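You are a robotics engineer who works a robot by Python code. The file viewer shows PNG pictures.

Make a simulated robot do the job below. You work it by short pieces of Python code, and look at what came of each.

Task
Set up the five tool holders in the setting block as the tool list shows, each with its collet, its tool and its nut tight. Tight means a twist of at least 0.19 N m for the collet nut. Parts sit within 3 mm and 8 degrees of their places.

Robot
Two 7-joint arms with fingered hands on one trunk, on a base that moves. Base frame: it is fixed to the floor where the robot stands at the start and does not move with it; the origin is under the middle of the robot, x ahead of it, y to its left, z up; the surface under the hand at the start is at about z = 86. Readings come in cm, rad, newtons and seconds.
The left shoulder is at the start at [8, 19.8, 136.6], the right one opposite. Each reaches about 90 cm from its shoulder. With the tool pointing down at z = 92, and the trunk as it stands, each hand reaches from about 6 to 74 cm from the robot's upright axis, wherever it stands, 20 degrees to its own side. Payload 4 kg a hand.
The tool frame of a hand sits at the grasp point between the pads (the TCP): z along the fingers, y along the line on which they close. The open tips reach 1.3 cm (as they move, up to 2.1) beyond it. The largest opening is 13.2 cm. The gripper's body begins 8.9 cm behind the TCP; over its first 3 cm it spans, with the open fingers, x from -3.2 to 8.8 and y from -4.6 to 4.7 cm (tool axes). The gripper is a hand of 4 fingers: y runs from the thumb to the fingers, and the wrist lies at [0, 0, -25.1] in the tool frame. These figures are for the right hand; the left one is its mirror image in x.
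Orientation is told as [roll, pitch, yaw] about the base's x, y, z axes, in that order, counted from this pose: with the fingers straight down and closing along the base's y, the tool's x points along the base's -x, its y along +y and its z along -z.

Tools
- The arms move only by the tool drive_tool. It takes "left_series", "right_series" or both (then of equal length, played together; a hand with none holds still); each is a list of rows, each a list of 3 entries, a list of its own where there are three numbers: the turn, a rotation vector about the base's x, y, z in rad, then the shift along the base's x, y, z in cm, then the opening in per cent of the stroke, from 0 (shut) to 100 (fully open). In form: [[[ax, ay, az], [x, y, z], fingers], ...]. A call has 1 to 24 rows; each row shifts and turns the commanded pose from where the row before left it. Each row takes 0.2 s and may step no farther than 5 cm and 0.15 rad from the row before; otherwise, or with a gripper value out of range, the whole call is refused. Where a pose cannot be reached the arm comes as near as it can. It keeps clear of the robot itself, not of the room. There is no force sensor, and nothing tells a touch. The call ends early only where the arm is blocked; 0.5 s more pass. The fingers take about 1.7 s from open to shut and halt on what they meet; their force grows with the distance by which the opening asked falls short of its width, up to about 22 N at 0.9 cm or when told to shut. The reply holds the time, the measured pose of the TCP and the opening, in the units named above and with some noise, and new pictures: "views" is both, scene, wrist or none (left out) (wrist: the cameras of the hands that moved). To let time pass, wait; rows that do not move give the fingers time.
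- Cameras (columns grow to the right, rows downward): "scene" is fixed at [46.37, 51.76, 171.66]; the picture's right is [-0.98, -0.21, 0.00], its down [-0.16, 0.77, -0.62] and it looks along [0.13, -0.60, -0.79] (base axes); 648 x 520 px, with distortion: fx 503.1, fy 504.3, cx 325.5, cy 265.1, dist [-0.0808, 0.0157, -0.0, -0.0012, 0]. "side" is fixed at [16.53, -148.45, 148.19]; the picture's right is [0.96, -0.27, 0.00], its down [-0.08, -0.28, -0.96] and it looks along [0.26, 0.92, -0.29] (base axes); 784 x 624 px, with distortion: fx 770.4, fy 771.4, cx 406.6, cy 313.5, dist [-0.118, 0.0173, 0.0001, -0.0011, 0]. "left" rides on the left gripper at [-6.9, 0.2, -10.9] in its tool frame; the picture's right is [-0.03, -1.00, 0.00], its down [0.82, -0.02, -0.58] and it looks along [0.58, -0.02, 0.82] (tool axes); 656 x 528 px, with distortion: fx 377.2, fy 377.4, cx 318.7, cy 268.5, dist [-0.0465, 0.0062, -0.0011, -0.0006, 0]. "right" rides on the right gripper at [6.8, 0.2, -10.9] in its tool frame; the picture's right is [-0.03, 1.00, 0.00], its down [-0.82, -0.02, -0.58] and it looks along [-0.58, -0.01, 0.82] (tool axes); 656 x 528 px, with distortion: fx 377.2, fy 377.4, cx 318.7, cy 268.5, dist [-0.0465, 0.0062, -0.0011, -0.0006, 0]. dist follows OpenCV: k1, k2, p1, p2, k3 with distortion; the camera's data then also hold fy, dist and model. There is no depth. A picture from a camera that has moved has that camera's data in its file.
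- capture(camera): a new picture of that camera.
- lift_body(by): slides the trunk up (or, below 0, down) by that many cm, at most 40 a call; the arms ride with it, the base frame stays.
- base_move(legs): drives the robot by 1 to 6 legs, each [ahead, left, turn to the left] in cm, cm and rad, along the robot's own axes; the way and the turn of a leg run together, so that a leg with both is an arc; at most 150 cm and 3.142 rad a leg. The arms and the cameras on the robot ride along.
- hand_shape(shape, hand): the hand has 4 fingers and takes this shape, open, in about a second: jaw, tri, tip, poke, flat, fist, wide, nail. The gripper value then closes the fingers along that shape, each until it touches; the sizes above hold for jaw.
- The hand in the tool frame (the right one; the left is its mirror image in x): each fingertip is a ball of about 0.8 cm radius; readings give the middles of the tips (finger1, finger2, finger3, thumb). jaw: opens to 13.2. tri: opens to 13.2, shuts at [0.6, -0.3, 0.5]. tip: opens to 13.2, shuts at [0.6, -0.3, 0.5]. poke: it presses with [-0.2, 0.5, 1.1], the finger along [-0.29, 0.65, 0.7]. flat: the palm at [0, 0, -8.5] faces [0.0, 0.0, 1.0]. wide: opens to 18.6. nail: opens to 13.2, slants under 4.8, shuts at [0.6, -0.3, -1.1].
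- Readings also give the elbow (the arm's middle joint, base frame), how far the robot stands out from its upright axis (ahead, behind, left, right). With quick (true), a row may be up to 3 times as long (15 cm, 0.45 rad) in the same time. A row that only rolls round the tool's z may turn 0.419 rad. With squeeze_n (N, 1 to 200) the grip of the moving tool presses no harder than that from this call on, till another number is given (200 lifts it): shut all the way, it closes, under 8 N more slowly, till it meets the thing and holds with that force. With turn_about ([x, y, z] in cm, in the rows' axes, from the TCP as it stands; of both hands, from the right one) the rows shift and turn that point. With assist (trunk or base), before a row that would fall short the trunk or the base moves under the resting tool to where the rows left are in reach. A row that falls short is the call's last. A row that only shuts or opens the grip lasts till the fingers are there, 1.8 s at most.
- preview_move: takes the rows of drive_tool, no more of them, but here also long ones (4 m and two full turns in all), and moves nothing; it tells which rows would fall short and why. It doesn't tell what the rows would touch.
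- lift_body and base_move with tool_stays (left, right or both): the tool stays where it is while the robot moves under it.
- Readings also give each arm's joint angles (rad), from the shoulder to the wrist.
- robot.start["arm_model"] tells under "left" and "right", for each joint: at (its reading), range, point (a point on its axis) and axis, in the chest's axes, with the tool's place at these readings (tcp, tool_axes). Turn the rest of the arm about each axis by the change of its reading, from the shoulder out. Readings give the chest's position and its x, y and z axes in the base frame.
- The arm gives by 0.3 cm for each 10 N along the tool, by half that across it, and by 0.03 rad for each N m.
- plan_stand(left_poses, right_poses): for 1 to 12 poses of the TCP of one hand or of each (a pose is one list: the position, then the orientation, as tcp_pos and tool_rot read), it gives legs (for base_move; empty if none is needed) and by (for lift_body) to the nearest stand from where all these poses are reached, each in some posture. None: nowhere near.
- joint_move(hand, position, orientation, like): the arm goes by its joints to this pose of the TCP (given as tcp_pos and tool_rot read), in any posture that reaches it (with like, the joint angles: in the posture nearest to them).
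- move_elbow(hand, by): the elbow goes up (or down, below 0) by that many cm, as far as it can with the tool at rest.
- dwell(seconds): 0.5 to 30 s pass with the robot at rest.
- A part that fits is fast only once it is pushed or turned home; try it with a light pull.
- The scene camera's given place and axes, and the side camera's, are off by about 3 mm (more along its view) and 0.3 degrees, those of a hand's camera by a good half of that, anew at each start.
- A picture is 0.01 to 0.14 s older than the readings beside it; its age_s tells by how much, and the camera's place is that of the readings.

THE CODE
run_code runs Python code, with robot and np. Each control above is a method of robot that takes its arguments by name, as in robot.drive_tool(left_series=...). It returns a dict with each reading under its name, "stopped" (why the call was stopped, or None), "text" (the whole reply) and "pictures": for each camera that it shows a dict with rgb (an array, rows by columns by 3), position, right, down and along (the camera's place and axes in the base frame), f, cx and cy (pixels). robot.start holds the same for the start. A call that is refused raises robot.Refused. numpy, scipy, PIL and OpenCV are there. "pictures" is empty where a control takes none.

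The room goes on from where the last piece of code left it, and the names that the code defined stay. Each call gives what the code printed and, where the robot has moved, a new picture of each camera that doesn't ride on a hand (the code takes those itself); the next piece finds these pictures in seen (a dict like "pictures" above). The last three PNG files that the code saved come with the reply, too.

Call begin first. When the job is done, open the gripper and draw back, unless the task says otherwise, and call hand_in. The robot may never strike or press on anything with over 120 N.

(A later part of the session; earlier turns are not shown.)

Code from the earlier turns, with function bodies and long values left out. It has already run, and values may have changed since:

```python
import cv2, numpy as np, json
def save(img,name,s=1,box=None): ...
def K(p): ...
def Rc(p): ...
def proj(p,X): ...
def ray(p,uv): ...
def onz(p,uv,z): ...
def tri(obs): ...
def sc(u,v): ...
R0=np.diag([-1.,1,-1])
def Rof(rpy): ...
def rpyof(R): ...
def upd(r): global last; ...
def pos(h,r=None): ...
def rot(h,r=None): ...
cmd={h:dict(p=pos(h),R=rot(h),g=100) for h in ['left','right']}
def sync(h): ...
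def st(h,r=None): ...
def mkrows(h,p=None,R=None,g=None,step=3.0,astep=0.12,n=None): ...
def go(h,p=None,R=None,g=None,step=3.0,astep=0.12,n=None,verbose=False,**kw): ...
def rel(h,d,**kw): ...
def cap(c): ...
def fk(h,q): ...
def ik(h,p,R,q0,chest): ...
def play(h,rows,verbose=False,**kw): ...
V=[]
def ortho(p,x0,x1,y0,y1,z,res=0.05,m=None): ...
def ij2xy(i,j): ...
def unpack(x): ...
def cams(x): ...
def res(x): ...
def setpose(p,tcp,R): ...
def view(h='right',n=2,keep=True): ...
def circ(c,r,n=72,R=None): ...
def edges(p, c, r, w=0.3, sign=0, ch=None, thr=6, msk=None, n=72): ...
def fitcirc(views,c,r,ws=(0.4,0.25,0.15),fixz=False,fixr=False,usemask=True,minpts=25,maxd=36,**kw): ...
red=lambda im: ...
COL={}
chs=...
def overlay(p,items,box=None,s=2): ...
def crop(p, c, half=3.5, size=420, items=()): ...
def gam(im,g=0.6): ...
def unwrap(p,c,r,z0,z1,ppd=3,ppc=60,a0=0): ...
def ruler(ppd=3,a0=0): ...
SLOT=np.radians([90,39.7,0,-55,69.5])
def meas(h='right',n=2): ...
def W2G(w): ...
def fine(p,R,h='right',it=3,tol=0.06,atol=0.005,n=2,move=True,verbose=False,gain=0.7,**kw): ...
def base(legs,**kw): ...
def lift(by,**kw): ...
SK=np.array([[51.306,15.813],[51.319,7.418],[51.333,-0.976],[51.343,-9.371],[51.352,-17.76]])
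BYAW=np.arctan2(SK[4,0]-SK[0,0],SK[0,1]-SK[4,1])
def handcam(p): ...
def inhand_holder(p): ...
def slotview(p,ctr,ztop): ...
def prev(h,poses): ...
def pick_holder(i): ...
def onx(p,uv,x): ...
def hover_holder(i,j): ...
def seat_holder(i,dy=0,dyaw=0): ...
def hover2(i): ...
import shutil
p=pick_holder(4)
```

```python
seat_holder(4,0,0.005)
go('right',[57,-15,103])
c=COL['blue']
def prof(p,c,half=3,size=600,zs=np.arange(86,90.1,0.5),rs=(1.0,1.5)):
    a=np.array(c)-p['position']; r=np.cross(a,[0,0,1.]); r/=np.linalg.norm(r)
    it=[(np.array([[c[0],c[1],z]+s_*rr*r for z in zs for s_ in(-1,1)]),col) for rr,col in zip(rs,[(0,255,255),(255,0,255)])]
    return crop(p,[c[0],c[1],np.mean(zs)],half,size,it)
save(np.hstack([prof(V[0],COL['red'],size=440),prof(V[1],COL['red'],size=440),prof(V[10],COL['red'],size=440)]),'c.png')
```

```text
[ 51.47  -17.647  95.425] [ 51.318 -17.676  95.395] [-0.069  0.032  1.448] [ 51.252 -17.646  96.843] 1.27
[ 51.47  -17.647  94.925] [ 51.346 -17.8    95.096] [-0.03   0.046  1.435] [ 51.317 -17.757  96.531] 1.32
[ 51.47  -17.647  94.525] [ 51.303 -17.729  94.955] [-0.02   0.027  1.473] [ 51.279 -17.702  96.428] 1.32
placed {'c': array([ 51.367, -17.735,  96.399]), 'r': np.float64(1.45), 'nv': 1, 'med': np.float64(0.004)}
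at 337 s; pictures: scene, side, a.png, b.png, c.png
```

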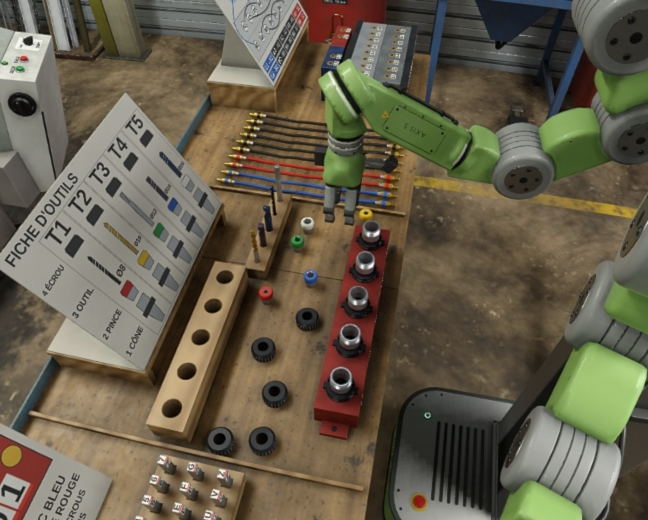

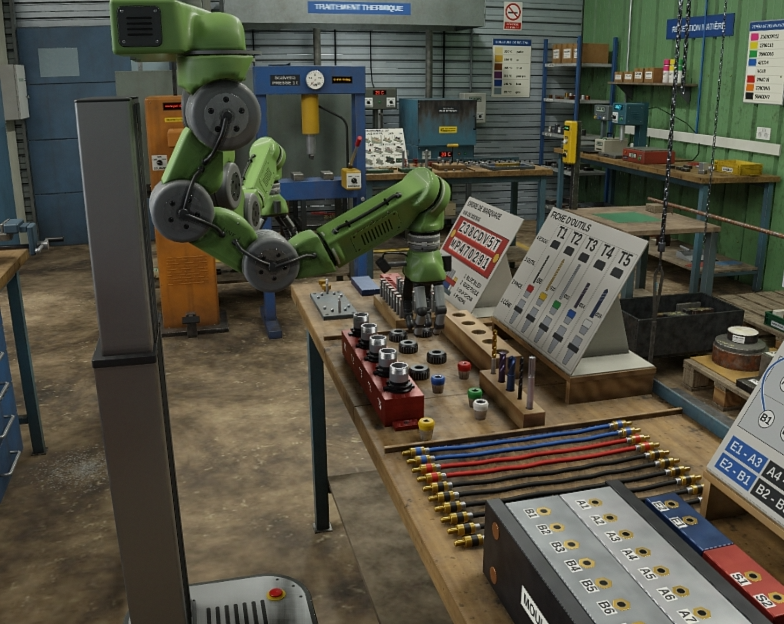

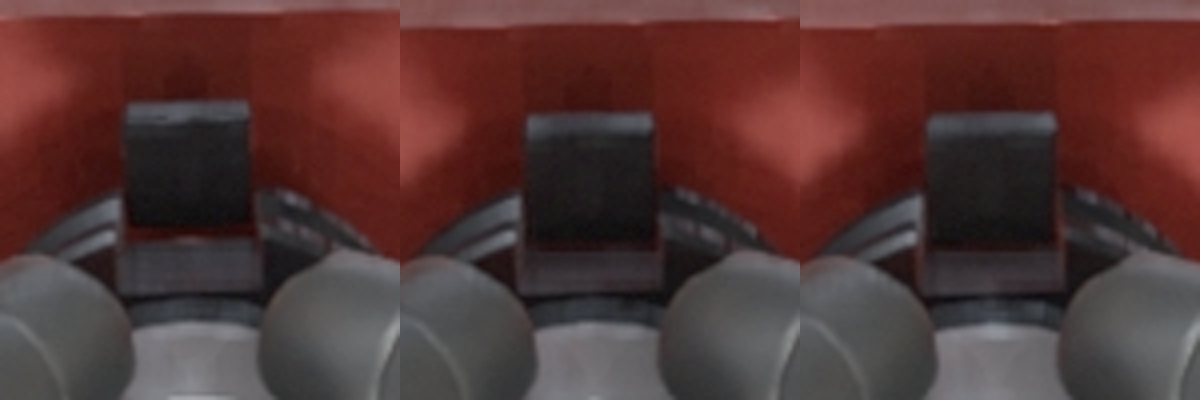

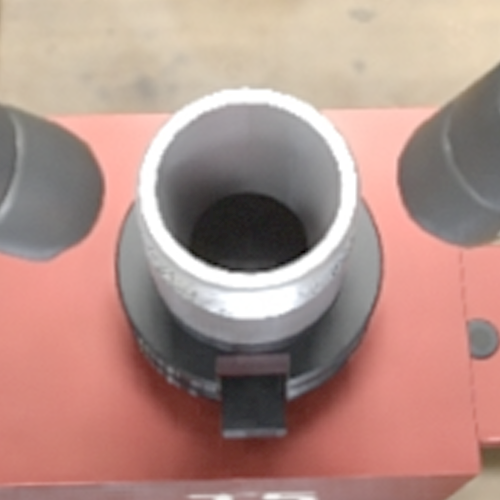

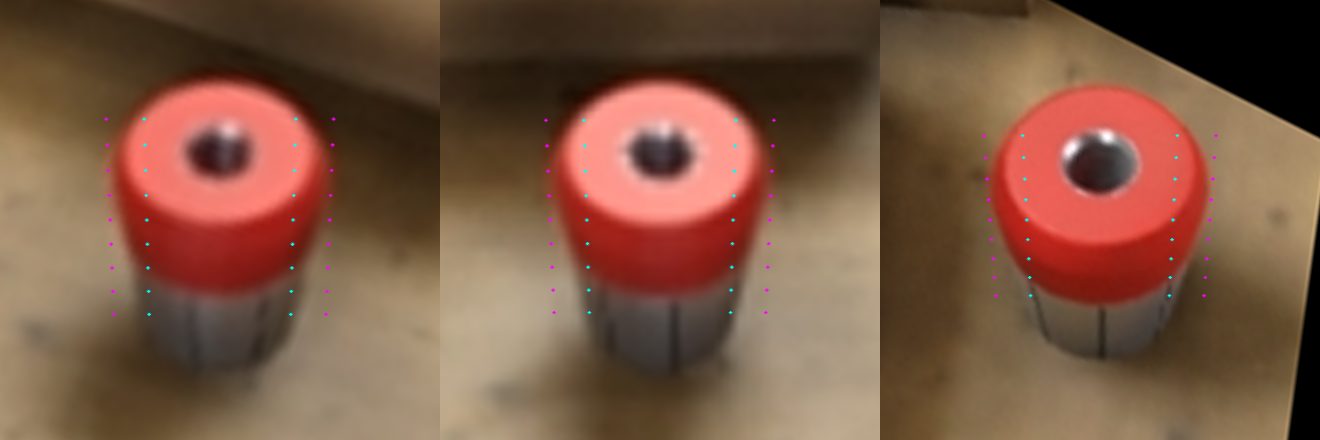

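```python
go('right',[60,-15,106],g=100)
base([[-3.5,2,0]])
n0=len(V)
for p_,r_ in [([64,-14,103],[0,0,0]),([64,-24,103],[0,0,0]),([60,-19,100],[0,-0.45,0])]:
    go('right',p_,r_); view()
go('right',[62,-19,105],[0,0,0])
save(V[n0],'a.png',2);save(V[n0+1],'b.png',2);save(V[n0+2],'c.png',2); print(n0)
```

```text
base [10.02, 4.21, 0.0] [10.33, 4.09, 142.97] [56.34, -13.04, 106.14]
34
at 348 s; pictures: scene, side, a.png, b.png, c.png
```

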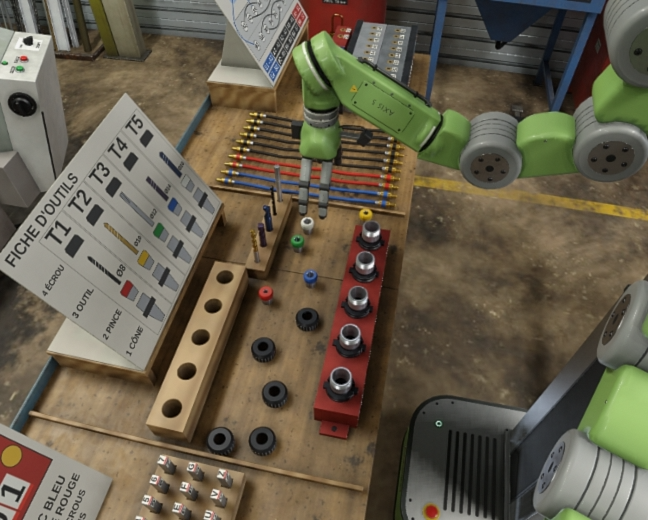

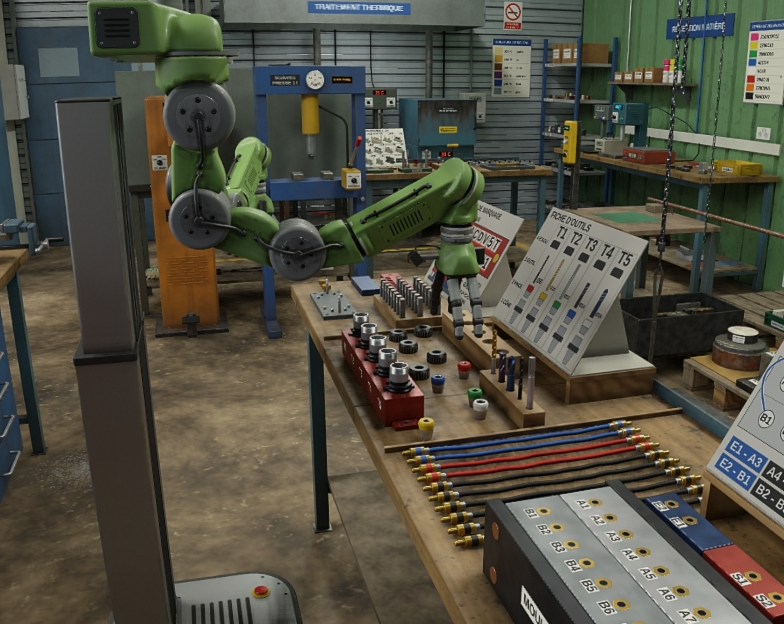

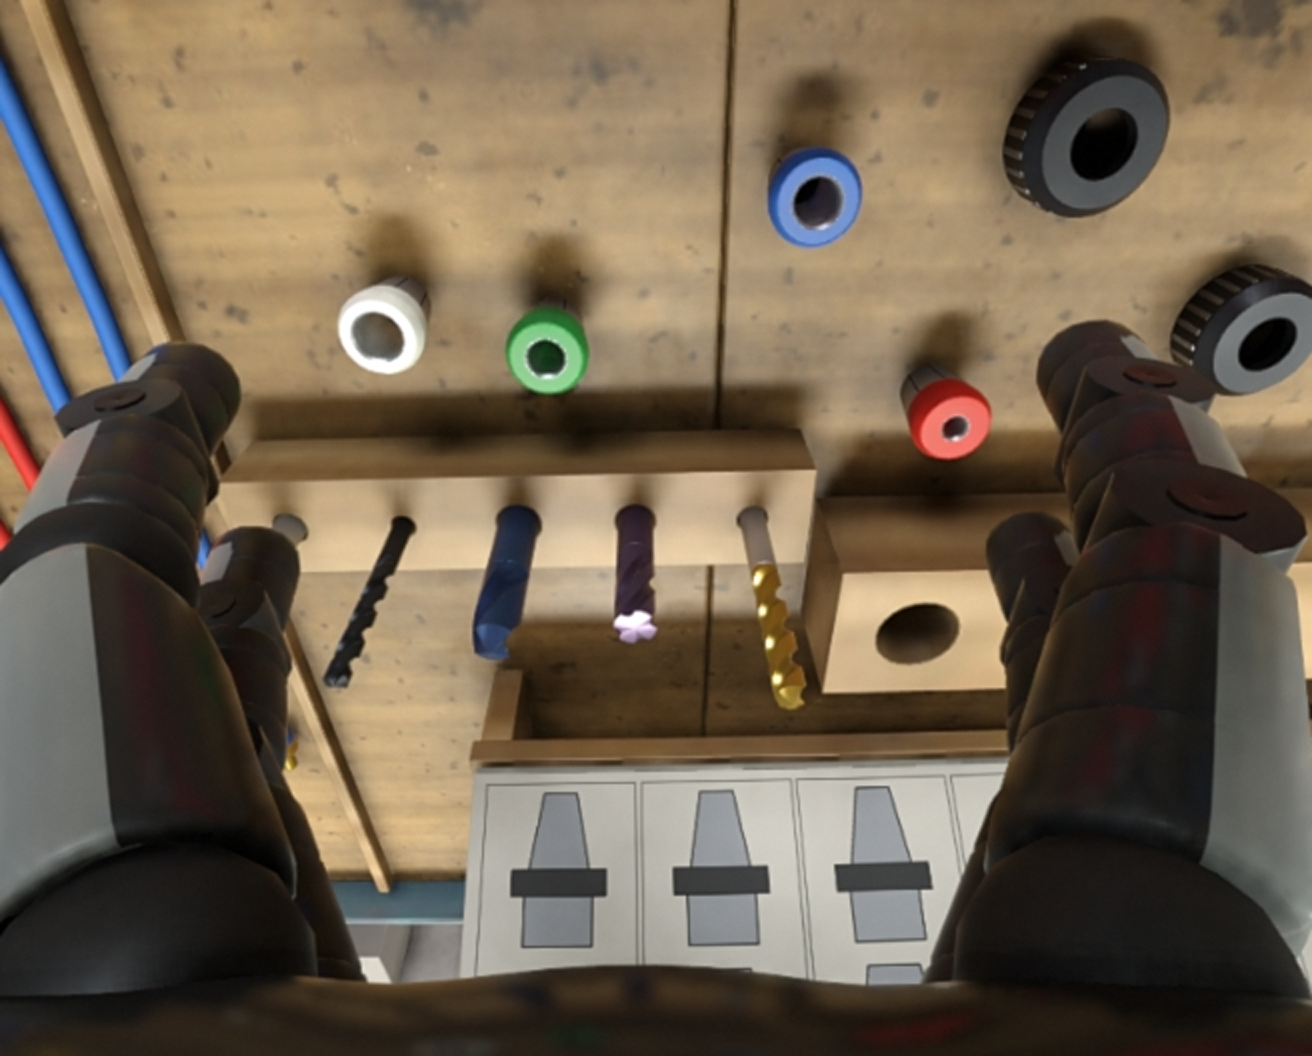

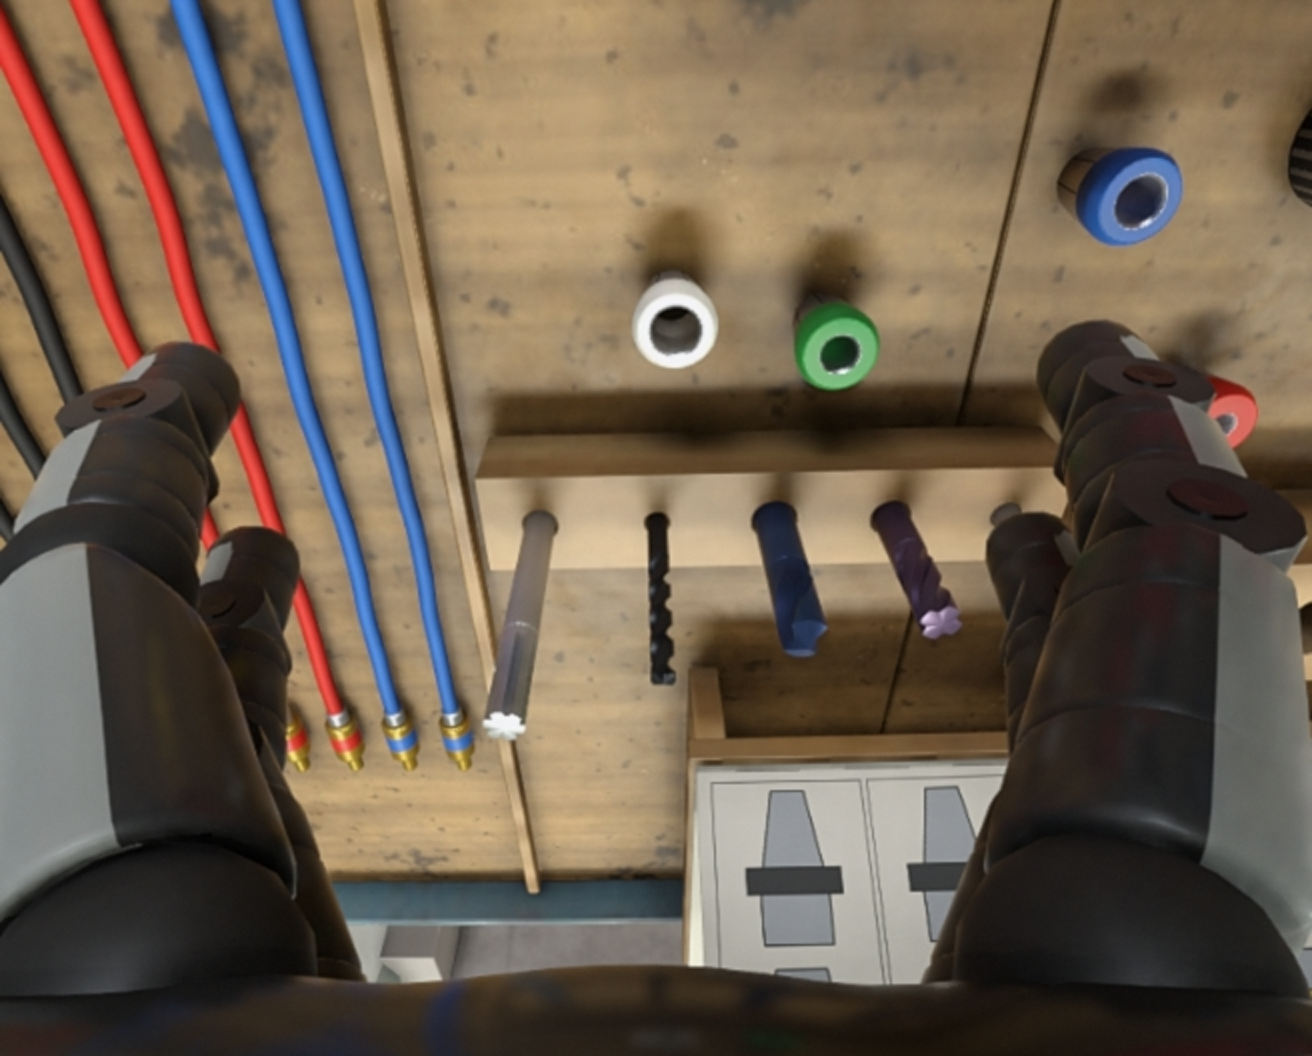

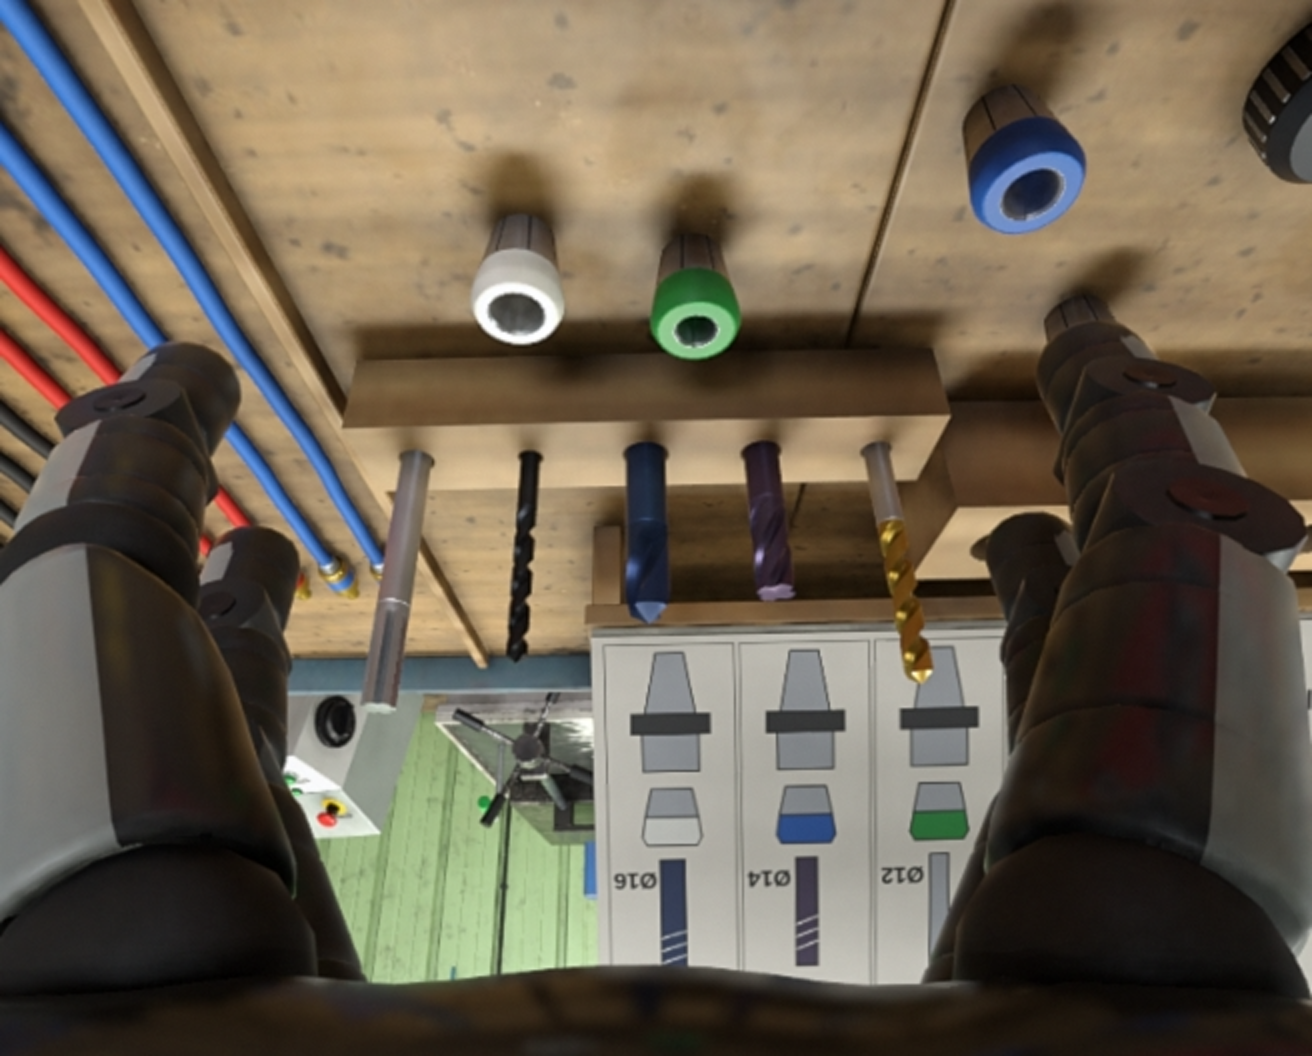

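```python
A_,B_,C_=V[n0:n0+3]
h2=lambda u,v:((u+0.5)/2-0.5,(v+0.5)/2-0.5)
tips={'silver':[(B_,h2(505,726)),(C_,h2(379,707)),(V[19],h2(340,633))],
'black':[(A_,h2(336,682)),(B_,h2(662,681)),(C_,h2(516,659))],
'blueT':[(A_,h2(492,651)),(B_,h2(805,649)),(C_,h2(650,620))],
'purple':[(A_,h2(636,626)),(B_,h2(940,622)),(C_,h2(777,593))],
'gold':[(A_,h2(791,703)),(C_,h2(921,682))]}
feet={'silver':[(B_,h2(540,524)),(C_,h2(416,460))],'black':[(A_,h2(402,527)),(B_,h2(657,522)),(C_,h2(530,458))],'blueT':[(A_,h2(518,523)),(B_,h2(774,518)),(C_,h2(646,454))],'purple':[(A_,h2(635,520)),(B_,h2(890,516)),(C_,h2(762,452))],'gold':[(A_,h2(752,519)),(C_,h2(875,451))]}
TT={};TF={}
for k in tips:
    TT[k],e1=tri(tips[k]); TF[k],e2=tri(feet[k]); print(k,TT[k],TF[k],e1,e2)
c=COL['red']; yaw=-0.15
go('right',[66,-3,103],[0,0,yaw],g=W2G(2.5))
fine([c[0]-1,c[1]+0.5,97],[0,0,yaw],it=0)
fine([c[0],c[1],92.5],[0,0,yaw],it=2)
p=view(); print(fitcirc([p],c,0.51,ws=(0.25,0.15),sign=1,ch=chs['red'],fixz=True,usemask=False),c)
save(p,'a.png',2)
```

```text
silver [ 73.827 -28.114  99.483] [ 73.507 -28.097  89.662] [[0.7, 1.3], [0.1, -0.5], [-0.7, -0.6]] [[0.4, 0.2], [-0.4, -0.1]]
black [ 73.82  -23.575  97.82 ] [ 73.717 -23.569  89.528] [[-1.1, -0.2], [0.8, 1.0], [0.2, -0.8]] [[-0.4, -1.0], [0.2, 1.3], [0.1, -0.3]]
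blueT [ 73.958 -18.971  96.409] [ 73.676 -18.983  89.475] [[-0.4, -0.2], [0.9, 0.8], [-0.4, -0.6]] [[-0.3, -1.0], [0.4, 1.3], [-0.1, -0.3]]
purple [ 73.765 -14.39   95.532] [ 73.674 -14.409  89.473] [[-0.8, -0.4], [0.9, 1.2], [-0.0, -0.7]] [[-0.4, -0.7], [0.7, 1.2], [-0.2, -0.5]]
gold [73.794 -9.851 98.975] [73.851 -9.826 89.432] [[-0.0, 0.0], [0.0, -0.0]] [[-0.4, 0.2], [0.4, -0.2]]
  fine 0 [ 0.052  0.027 -0.136] [-0.002  0.002 -0.001]
  fine 2 [-0.099 -0.005 -0.003] [-0.003  0.002  0.001]
{'c': array([70.029, -2.588, 89.397]), 'r': np.float64(0.529), 'nv': 1, 'med': np.float64(0.004)} [69.984 -2.578 89.397]
at 358 s; pictures: scene, side, a.png
```

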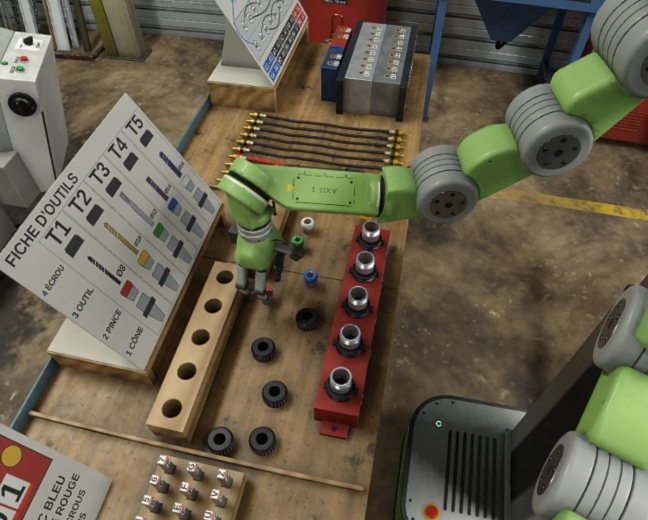

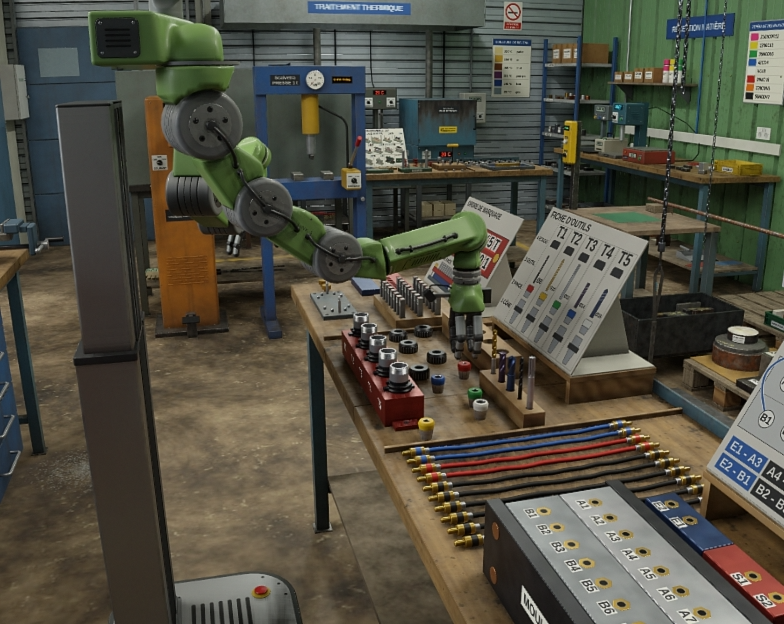

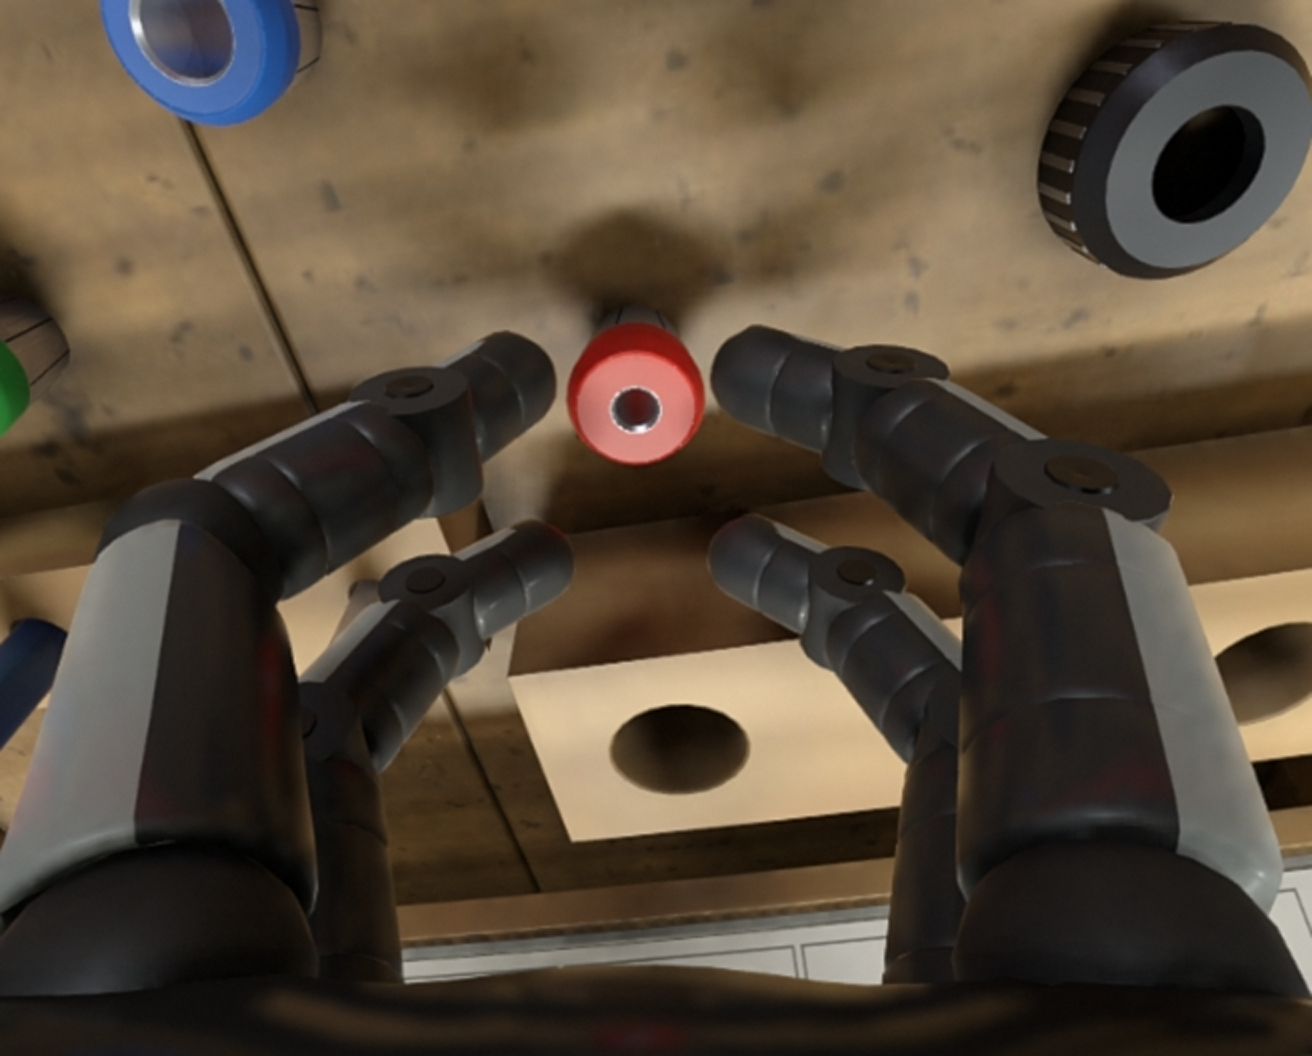

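```python
go('right',cmd['right']['p']+[0,0,-3.3],step=1.2)
fine([c[0]+0.02,c[1],89.2],[0,0,yaw],move=False,it=2)
p0=view(keep=False)
go('right',g=0,squeeze_n=5); 
p=view(keep=False); print(p['tips'],p['g'])
rel('right',[0,0,2],step=0.7)
p1=view(keep=False); print(p1['tips'],p1['g'])
def inhand_collet(p,n):
    q=handcam(p); ri={'red':.51,'yellow':.61,'green':.71,'blue':.81,'white':.9}[n]
    f=fitcirc([q],[0,0,0.2],ri,ws=(0.3,0.2,0.12),sign=1,ch=chs[n],fixz=True,usemask=False)
    f2=fitcirc([q],f['c'],1.28,ws=(0.12,0.08),sign=-1,fixr=True,usemask=False,thr=3)
    return f,f2
for q in (p0,p,p1): print(inhand_collet(q,'red'))
save(np.hstack([overlay(q,[],(240,140,400,320),2.7) for q in (p0,p,p1)]),'a.png')
```

```text
fine 0 [-0.005  0.028 -0.025] [-0.003  0.002  0.001]
[[ 1.76  0.66  0.46]
 [-1.69  0.5   0.52]
 [-1.8  -0.87  0.47]
 [ 1.84 -0.65  0.47]] 0.01
[[ 1.76  0.66  0.46]
 [-1.69  0.5   0.52]
 [-1.8  -0.87  0.47]
 [ 1.84 -0.65  0.47]] 0.01
({'c': array([-0.03 ,  0.042,  0.818]), 'r': np.float64(0.524), 'nv': 1, 'med': np.float64(0.003)}, {'c': array([-0.377,  0.055,  1.23 ]), 'r': np.float64(1.28), 'nv': 1, 'med': np.float64(0.018)})
({'c': array([ 0.026, -0.045,  0.2  ]), 'r': np.float64(0.531), 'nv': 1, 'med': np.float64(0.004)}, {'c': array([ 0.284, -0.054, -0.22 ]), 'r': np.float64(1.28), 'nv': 1, 'med': np.float64(0.014)})
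({'c': array([ 0.03 , -0.048,  0.198]), 'r': np.float64(0.529), 'nv': 1, 'med': np.float64(0.004)}, {'c': array([ 0.289, -0.054, -0.221]), 'r': np.float64(1.28), 'nv': 1, 'med': np.float64(0.013)})
at 366 s; pictures: scene, side, a.png
```

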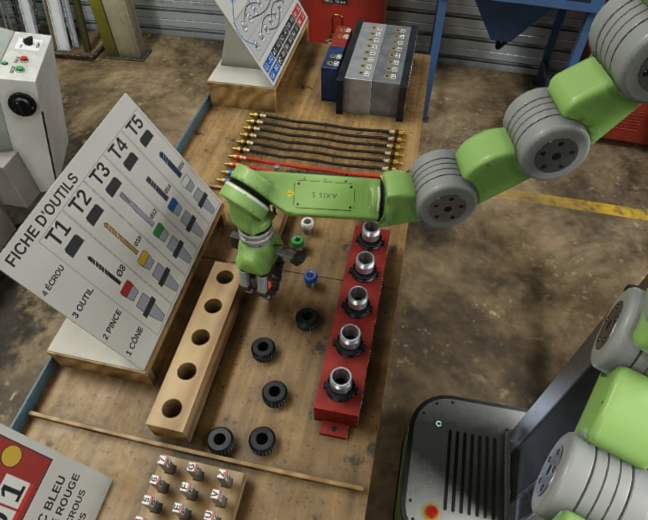

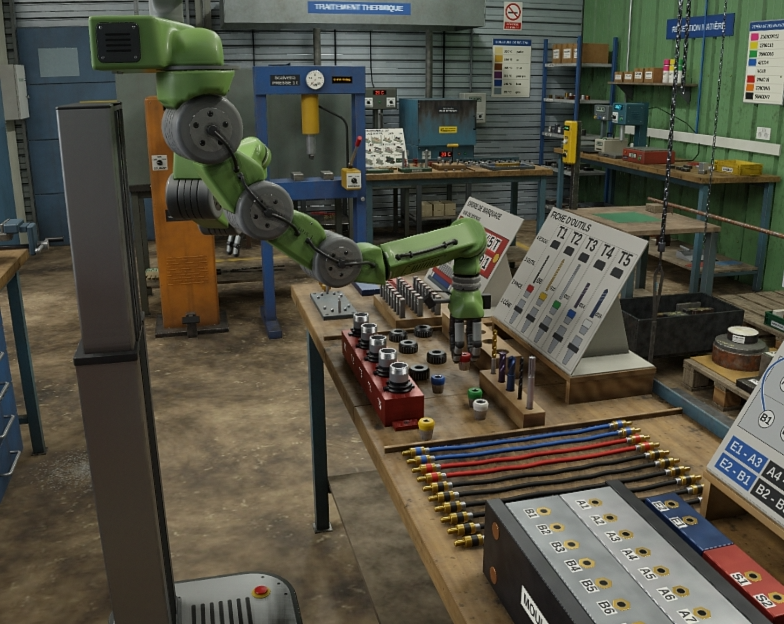

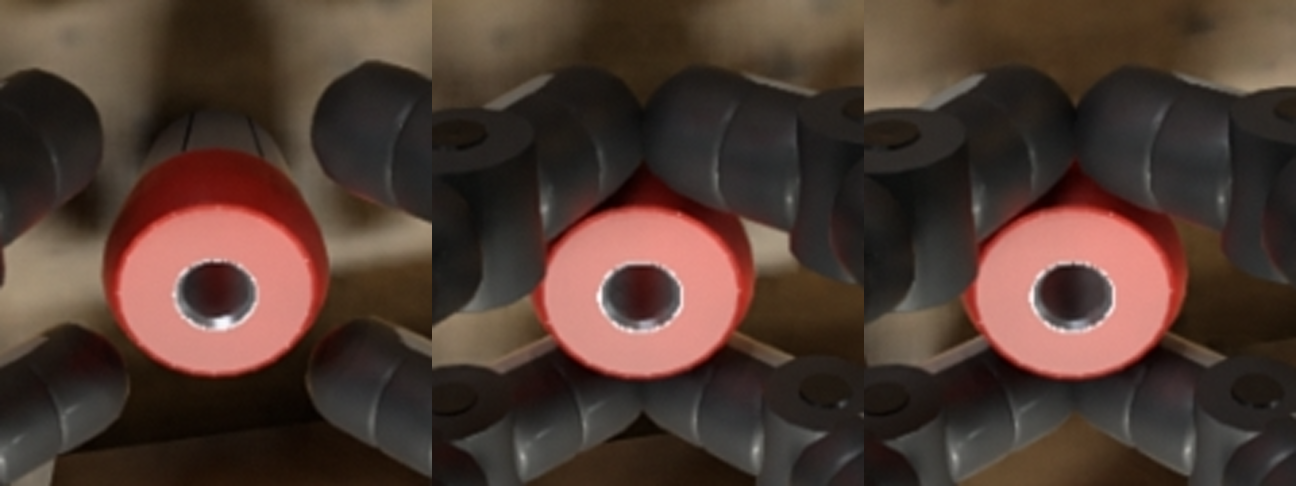

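```python
def inhand_collet(p,n):
    q=handcam(p); ri={'red':.52,'yellow':.62,'green':.72,'blue':.82,'white':.9}[n]
    return fitcirc([q],[0,0,0.2],ri,ws=(0.3,0.2,0.12),sign=1,ch=chs[n],fixz=True,usemask=False)
def carry_collet(i,n):
    p_=cmd['right']['p']
    go('right',[p_[0],p_[1],96],step=1.5)
    go('right',[p_[0]-1,p_[1],102],step=2.5)
    go('right',[56,SK[i][1],102],[0,0,0],step=2.5)
    fine([*SK[i],100.5],[0,0,0],it=2,step=2)
    p=view(keep=False); f=inhand_collet(p,n); print(f)
    o=f['c']; assert np.hypot(*o[:2])<0.25
    return p
p=carry_collet(0,'red')
sd=cap('side')
a=overlay(p,[(circ([*SK[0],96.4],1.68,36),(255,0,255))],(220,100,420,320),3)
save(np.hstack([a,crop(sd,[*SK[0],98],5,660)]),'a.png')
```

```text
fine 2 [ 0.021 -0.025 -0.147] [ 0.001 -0.001 -0.005]
{'c': array([ 0.04 , -0.045,  0.201]), 'r': np.float64(0.525), 'nv': 1, 'med': np.float64(0.004)}
at 377 s; pictures: scene, side, a.png
```

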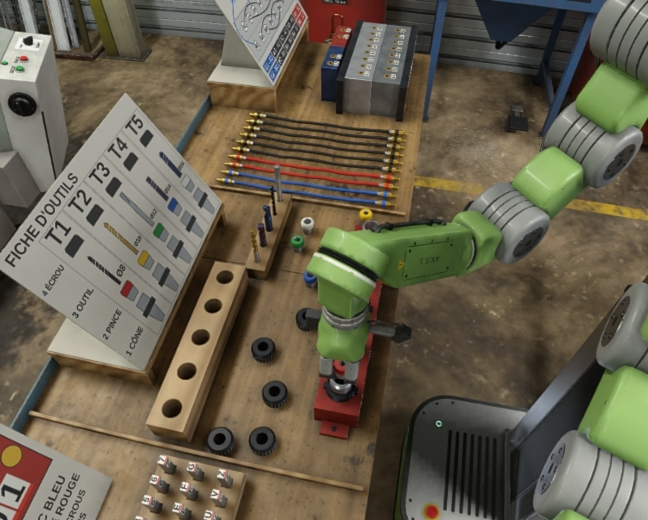

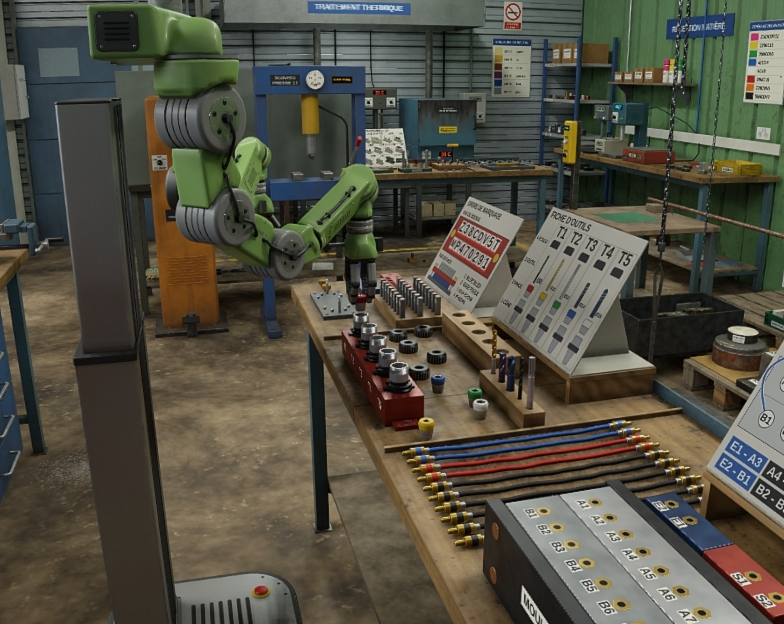

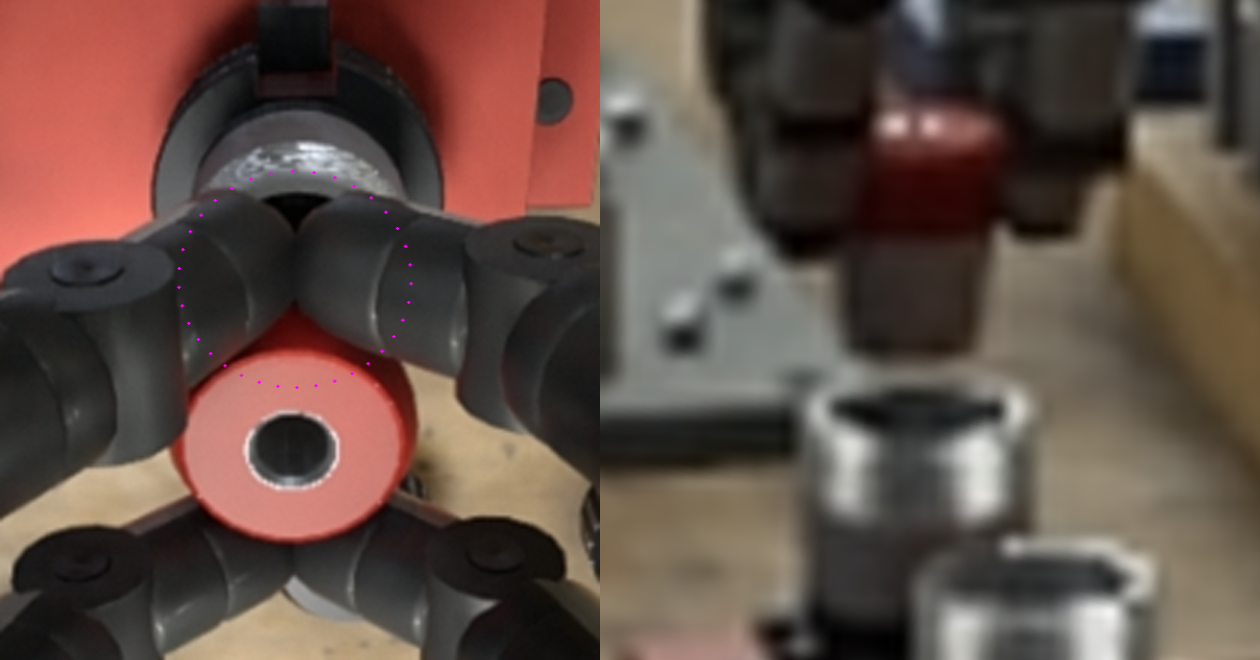

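```python
def drop_collet(i,n):
    go('right',cmd['right']['p']+[0,0,-2.0],step=0.7)
    fine([*SK[i],98.5],[0,0,0],move=False,it=1)
    go('right',cmd['right']['p']+[0,0,-0.8],step=0.4)
    p=view(keep=False); print(p['tcp'],inhand_collet(p,n))
    go('right',g=W2G(2.6))
    p1=view(keep=False)
    rel('right',[0,0,4.5],step=1.5)
    p2=view()
    ri={'red':.52,'yellow':.62,'green':.72,'blue':.82,'white':.9}[n]
    f=fitcirc([p1,p2],[*SK[i],97.0],ri,ws=(0.35,0.25,0.12),sign=1,ch=chs[n],usemask=False); print('placed',f)
    return np.hstack([overlay(q,[],(240,110,400,320),2.7) for q in (p,p1,p2)])
im=drop_collet(0,'red'); save(im,'a.png')
sd=cap('side'); save(crop(sd,[*SK[0],97],5,500),'b.png')
```

```text
fine 1 [ 0.096 -0.023 -0.001] [0.001 0.003 0.002]
[51.35  15.857 97.767] {'c': array([ 0.028, -0.053,  0.217]), 'r': np.float64(0.526), 'nv': 1, 'med': np.float64(0.004)}
placed {'c': array([51.463, 15.773, 96.865]), 'r': np.float64(0.525), 'nv': 2, 'med': np.float64(0.007)}
at 386 s; pictures: scene, side, a.png, b.png
```

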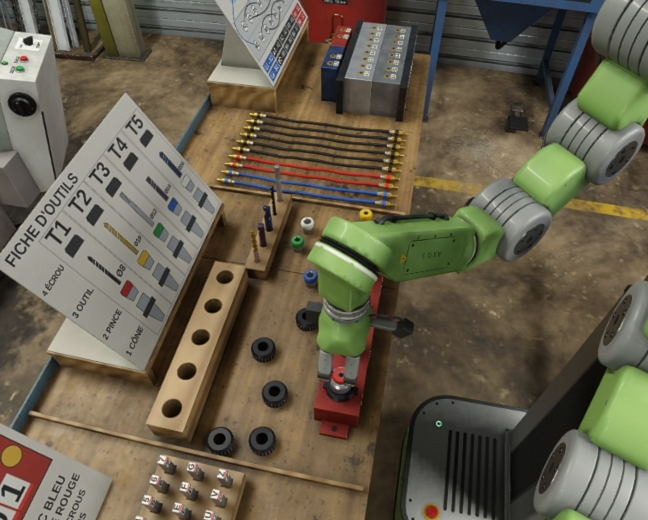

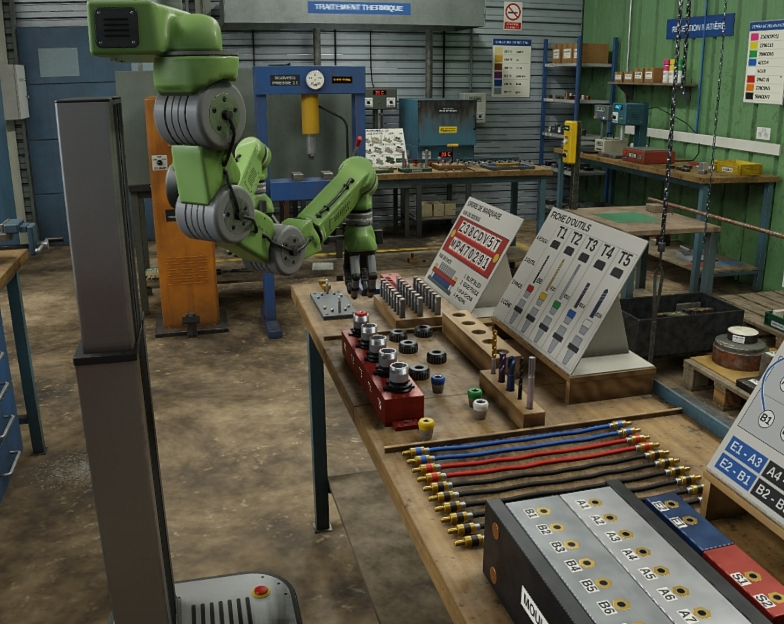

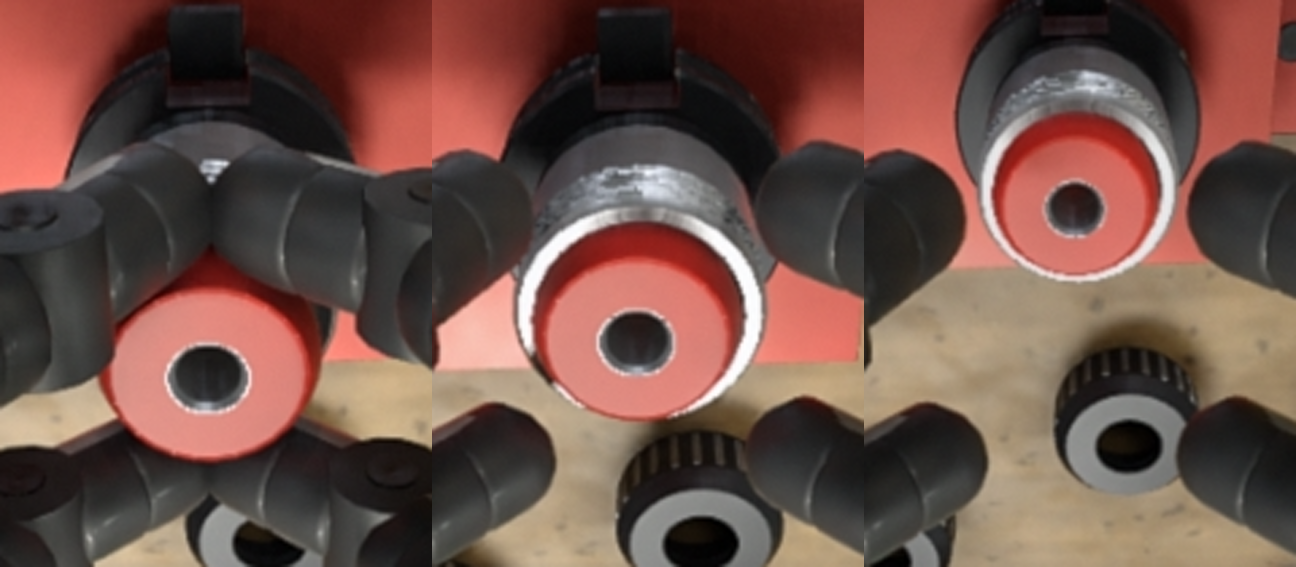

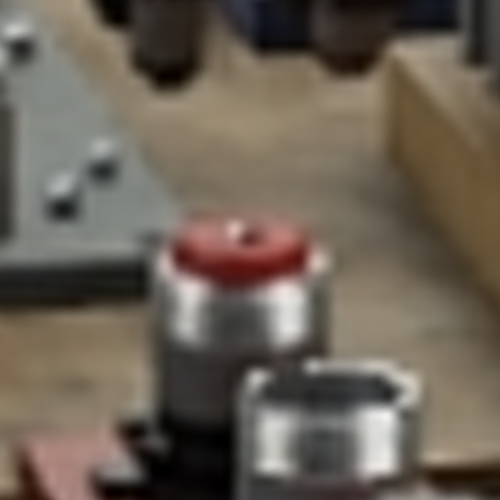

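```python
RI={'red':.52,'yellow':.62,'green':.72,'blue':.82,'white':.9}
def pick_collet(n,yaw):
    c=COL[n]
    p_=cmd['right']['p']
    go('right',[57,p_[1],103],g=W2G(2.5))
    go('right',[max(c[0],57),c[1],103],[0,0,yaw])
    go('right',[c[0],c[1],99],[0,0,yaw],step=2)
    fine([c[0],c[1],92.5],[0,0,yaw],it=1,step=2)
    p=view(); f=fitcirc([p],[c[0],c[1],89.39],RI[n],ws=(0.25,0.15),sign=1,ch=chs[n],fixz=True,usemask=False); print(f,c)
    assert np.linalg.norm(f['c'][:2]-c[:2])<0.3
    c=(f['c']+c)/2
    go('right',cmd['right']['p']+[0,0,-3.3],step=1.2)
    fine([c[0],c[1],89.2],[0,0,yaw],move=False,it=2)
    go('right',g=0,squeeze_n=5)
    rel('right',[0,0,2],step=0.7)
    p=view(keep=False); f=inhand_collet(p,n); print('held',f,p['g'])
    save(p,'c.png')
    assert f is not None and np.hypot(*f['c'][:2])<0.25
def carry_collet(i,n):
    p_=cmd['right']['p']
    go('right',[p_[0],p_[1],96],step=1.5)
    go('right',[p_[0],p_[1],102.5],step=2.5)
    go('right',[57,(p_[1]+SK[i][1])/2,102.5],[0,0,0],step=2.5)
    go('right',[56,SK[i][1],102.5],[0,0,0],step=2.5)
    fine([*SK[i],100.5],[0,0,0],it=2,step=2)
    p=view(keep=False); f=inhand_collet(p,n); print(f)
    o=f['c']; assert np.hypot(*o[:2])<0.25
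    return p
pick_collet('yellow',np.pi/2)
carry_collet(1,'yellow')
im=drop_collet(1,'yellow'); save(im,'a.png')
```

```text
fine 1 [-0.065  0.042  0.032] [-0.003 -0.004  0.001]
{'c': array([ 53.726, -28.184,  89.377]), 'r': np.float64(0.622), 'nv': 1, 'med': np.float64(0.002)} [ 53.719 -28.144  89.395]
  fine 0 [-0.022 -0.049  0.071] [-0.003 -0.004  0.001]
held {'c': array([0.068, 0.08 , 0.2  ]), 'r': np.float64(0.63), 'nv': 1, 'med': np.float64(0.005)} 0.02
  fine 1 [-0.035  0.004  0.08 ] [-0.001  0.003  0.   ]
{'c': array([0.065, 0.081, 0.219]), 'r': np.float64(0.635), 'nv': 1, 'med': np.float64(0.006)}
  fine 1 [-0.017 -0.018 -0.046] [-0.001  0.002  0.   ]
[51.253  7.449 97.822] {'c': array([0.079, 0.08 , 0.2  ]), 'r': np.float64(0.634), 'nv': 1, 'med': np.float64(0.005)}
placed {'c': array([50.961,  7.47 , 97.707]), 'r': np.float64(0.589), 'nv': 2, 'med': np.float64(0.027)}
at 424 s; pictures: scene, side, c.png, a.png
```

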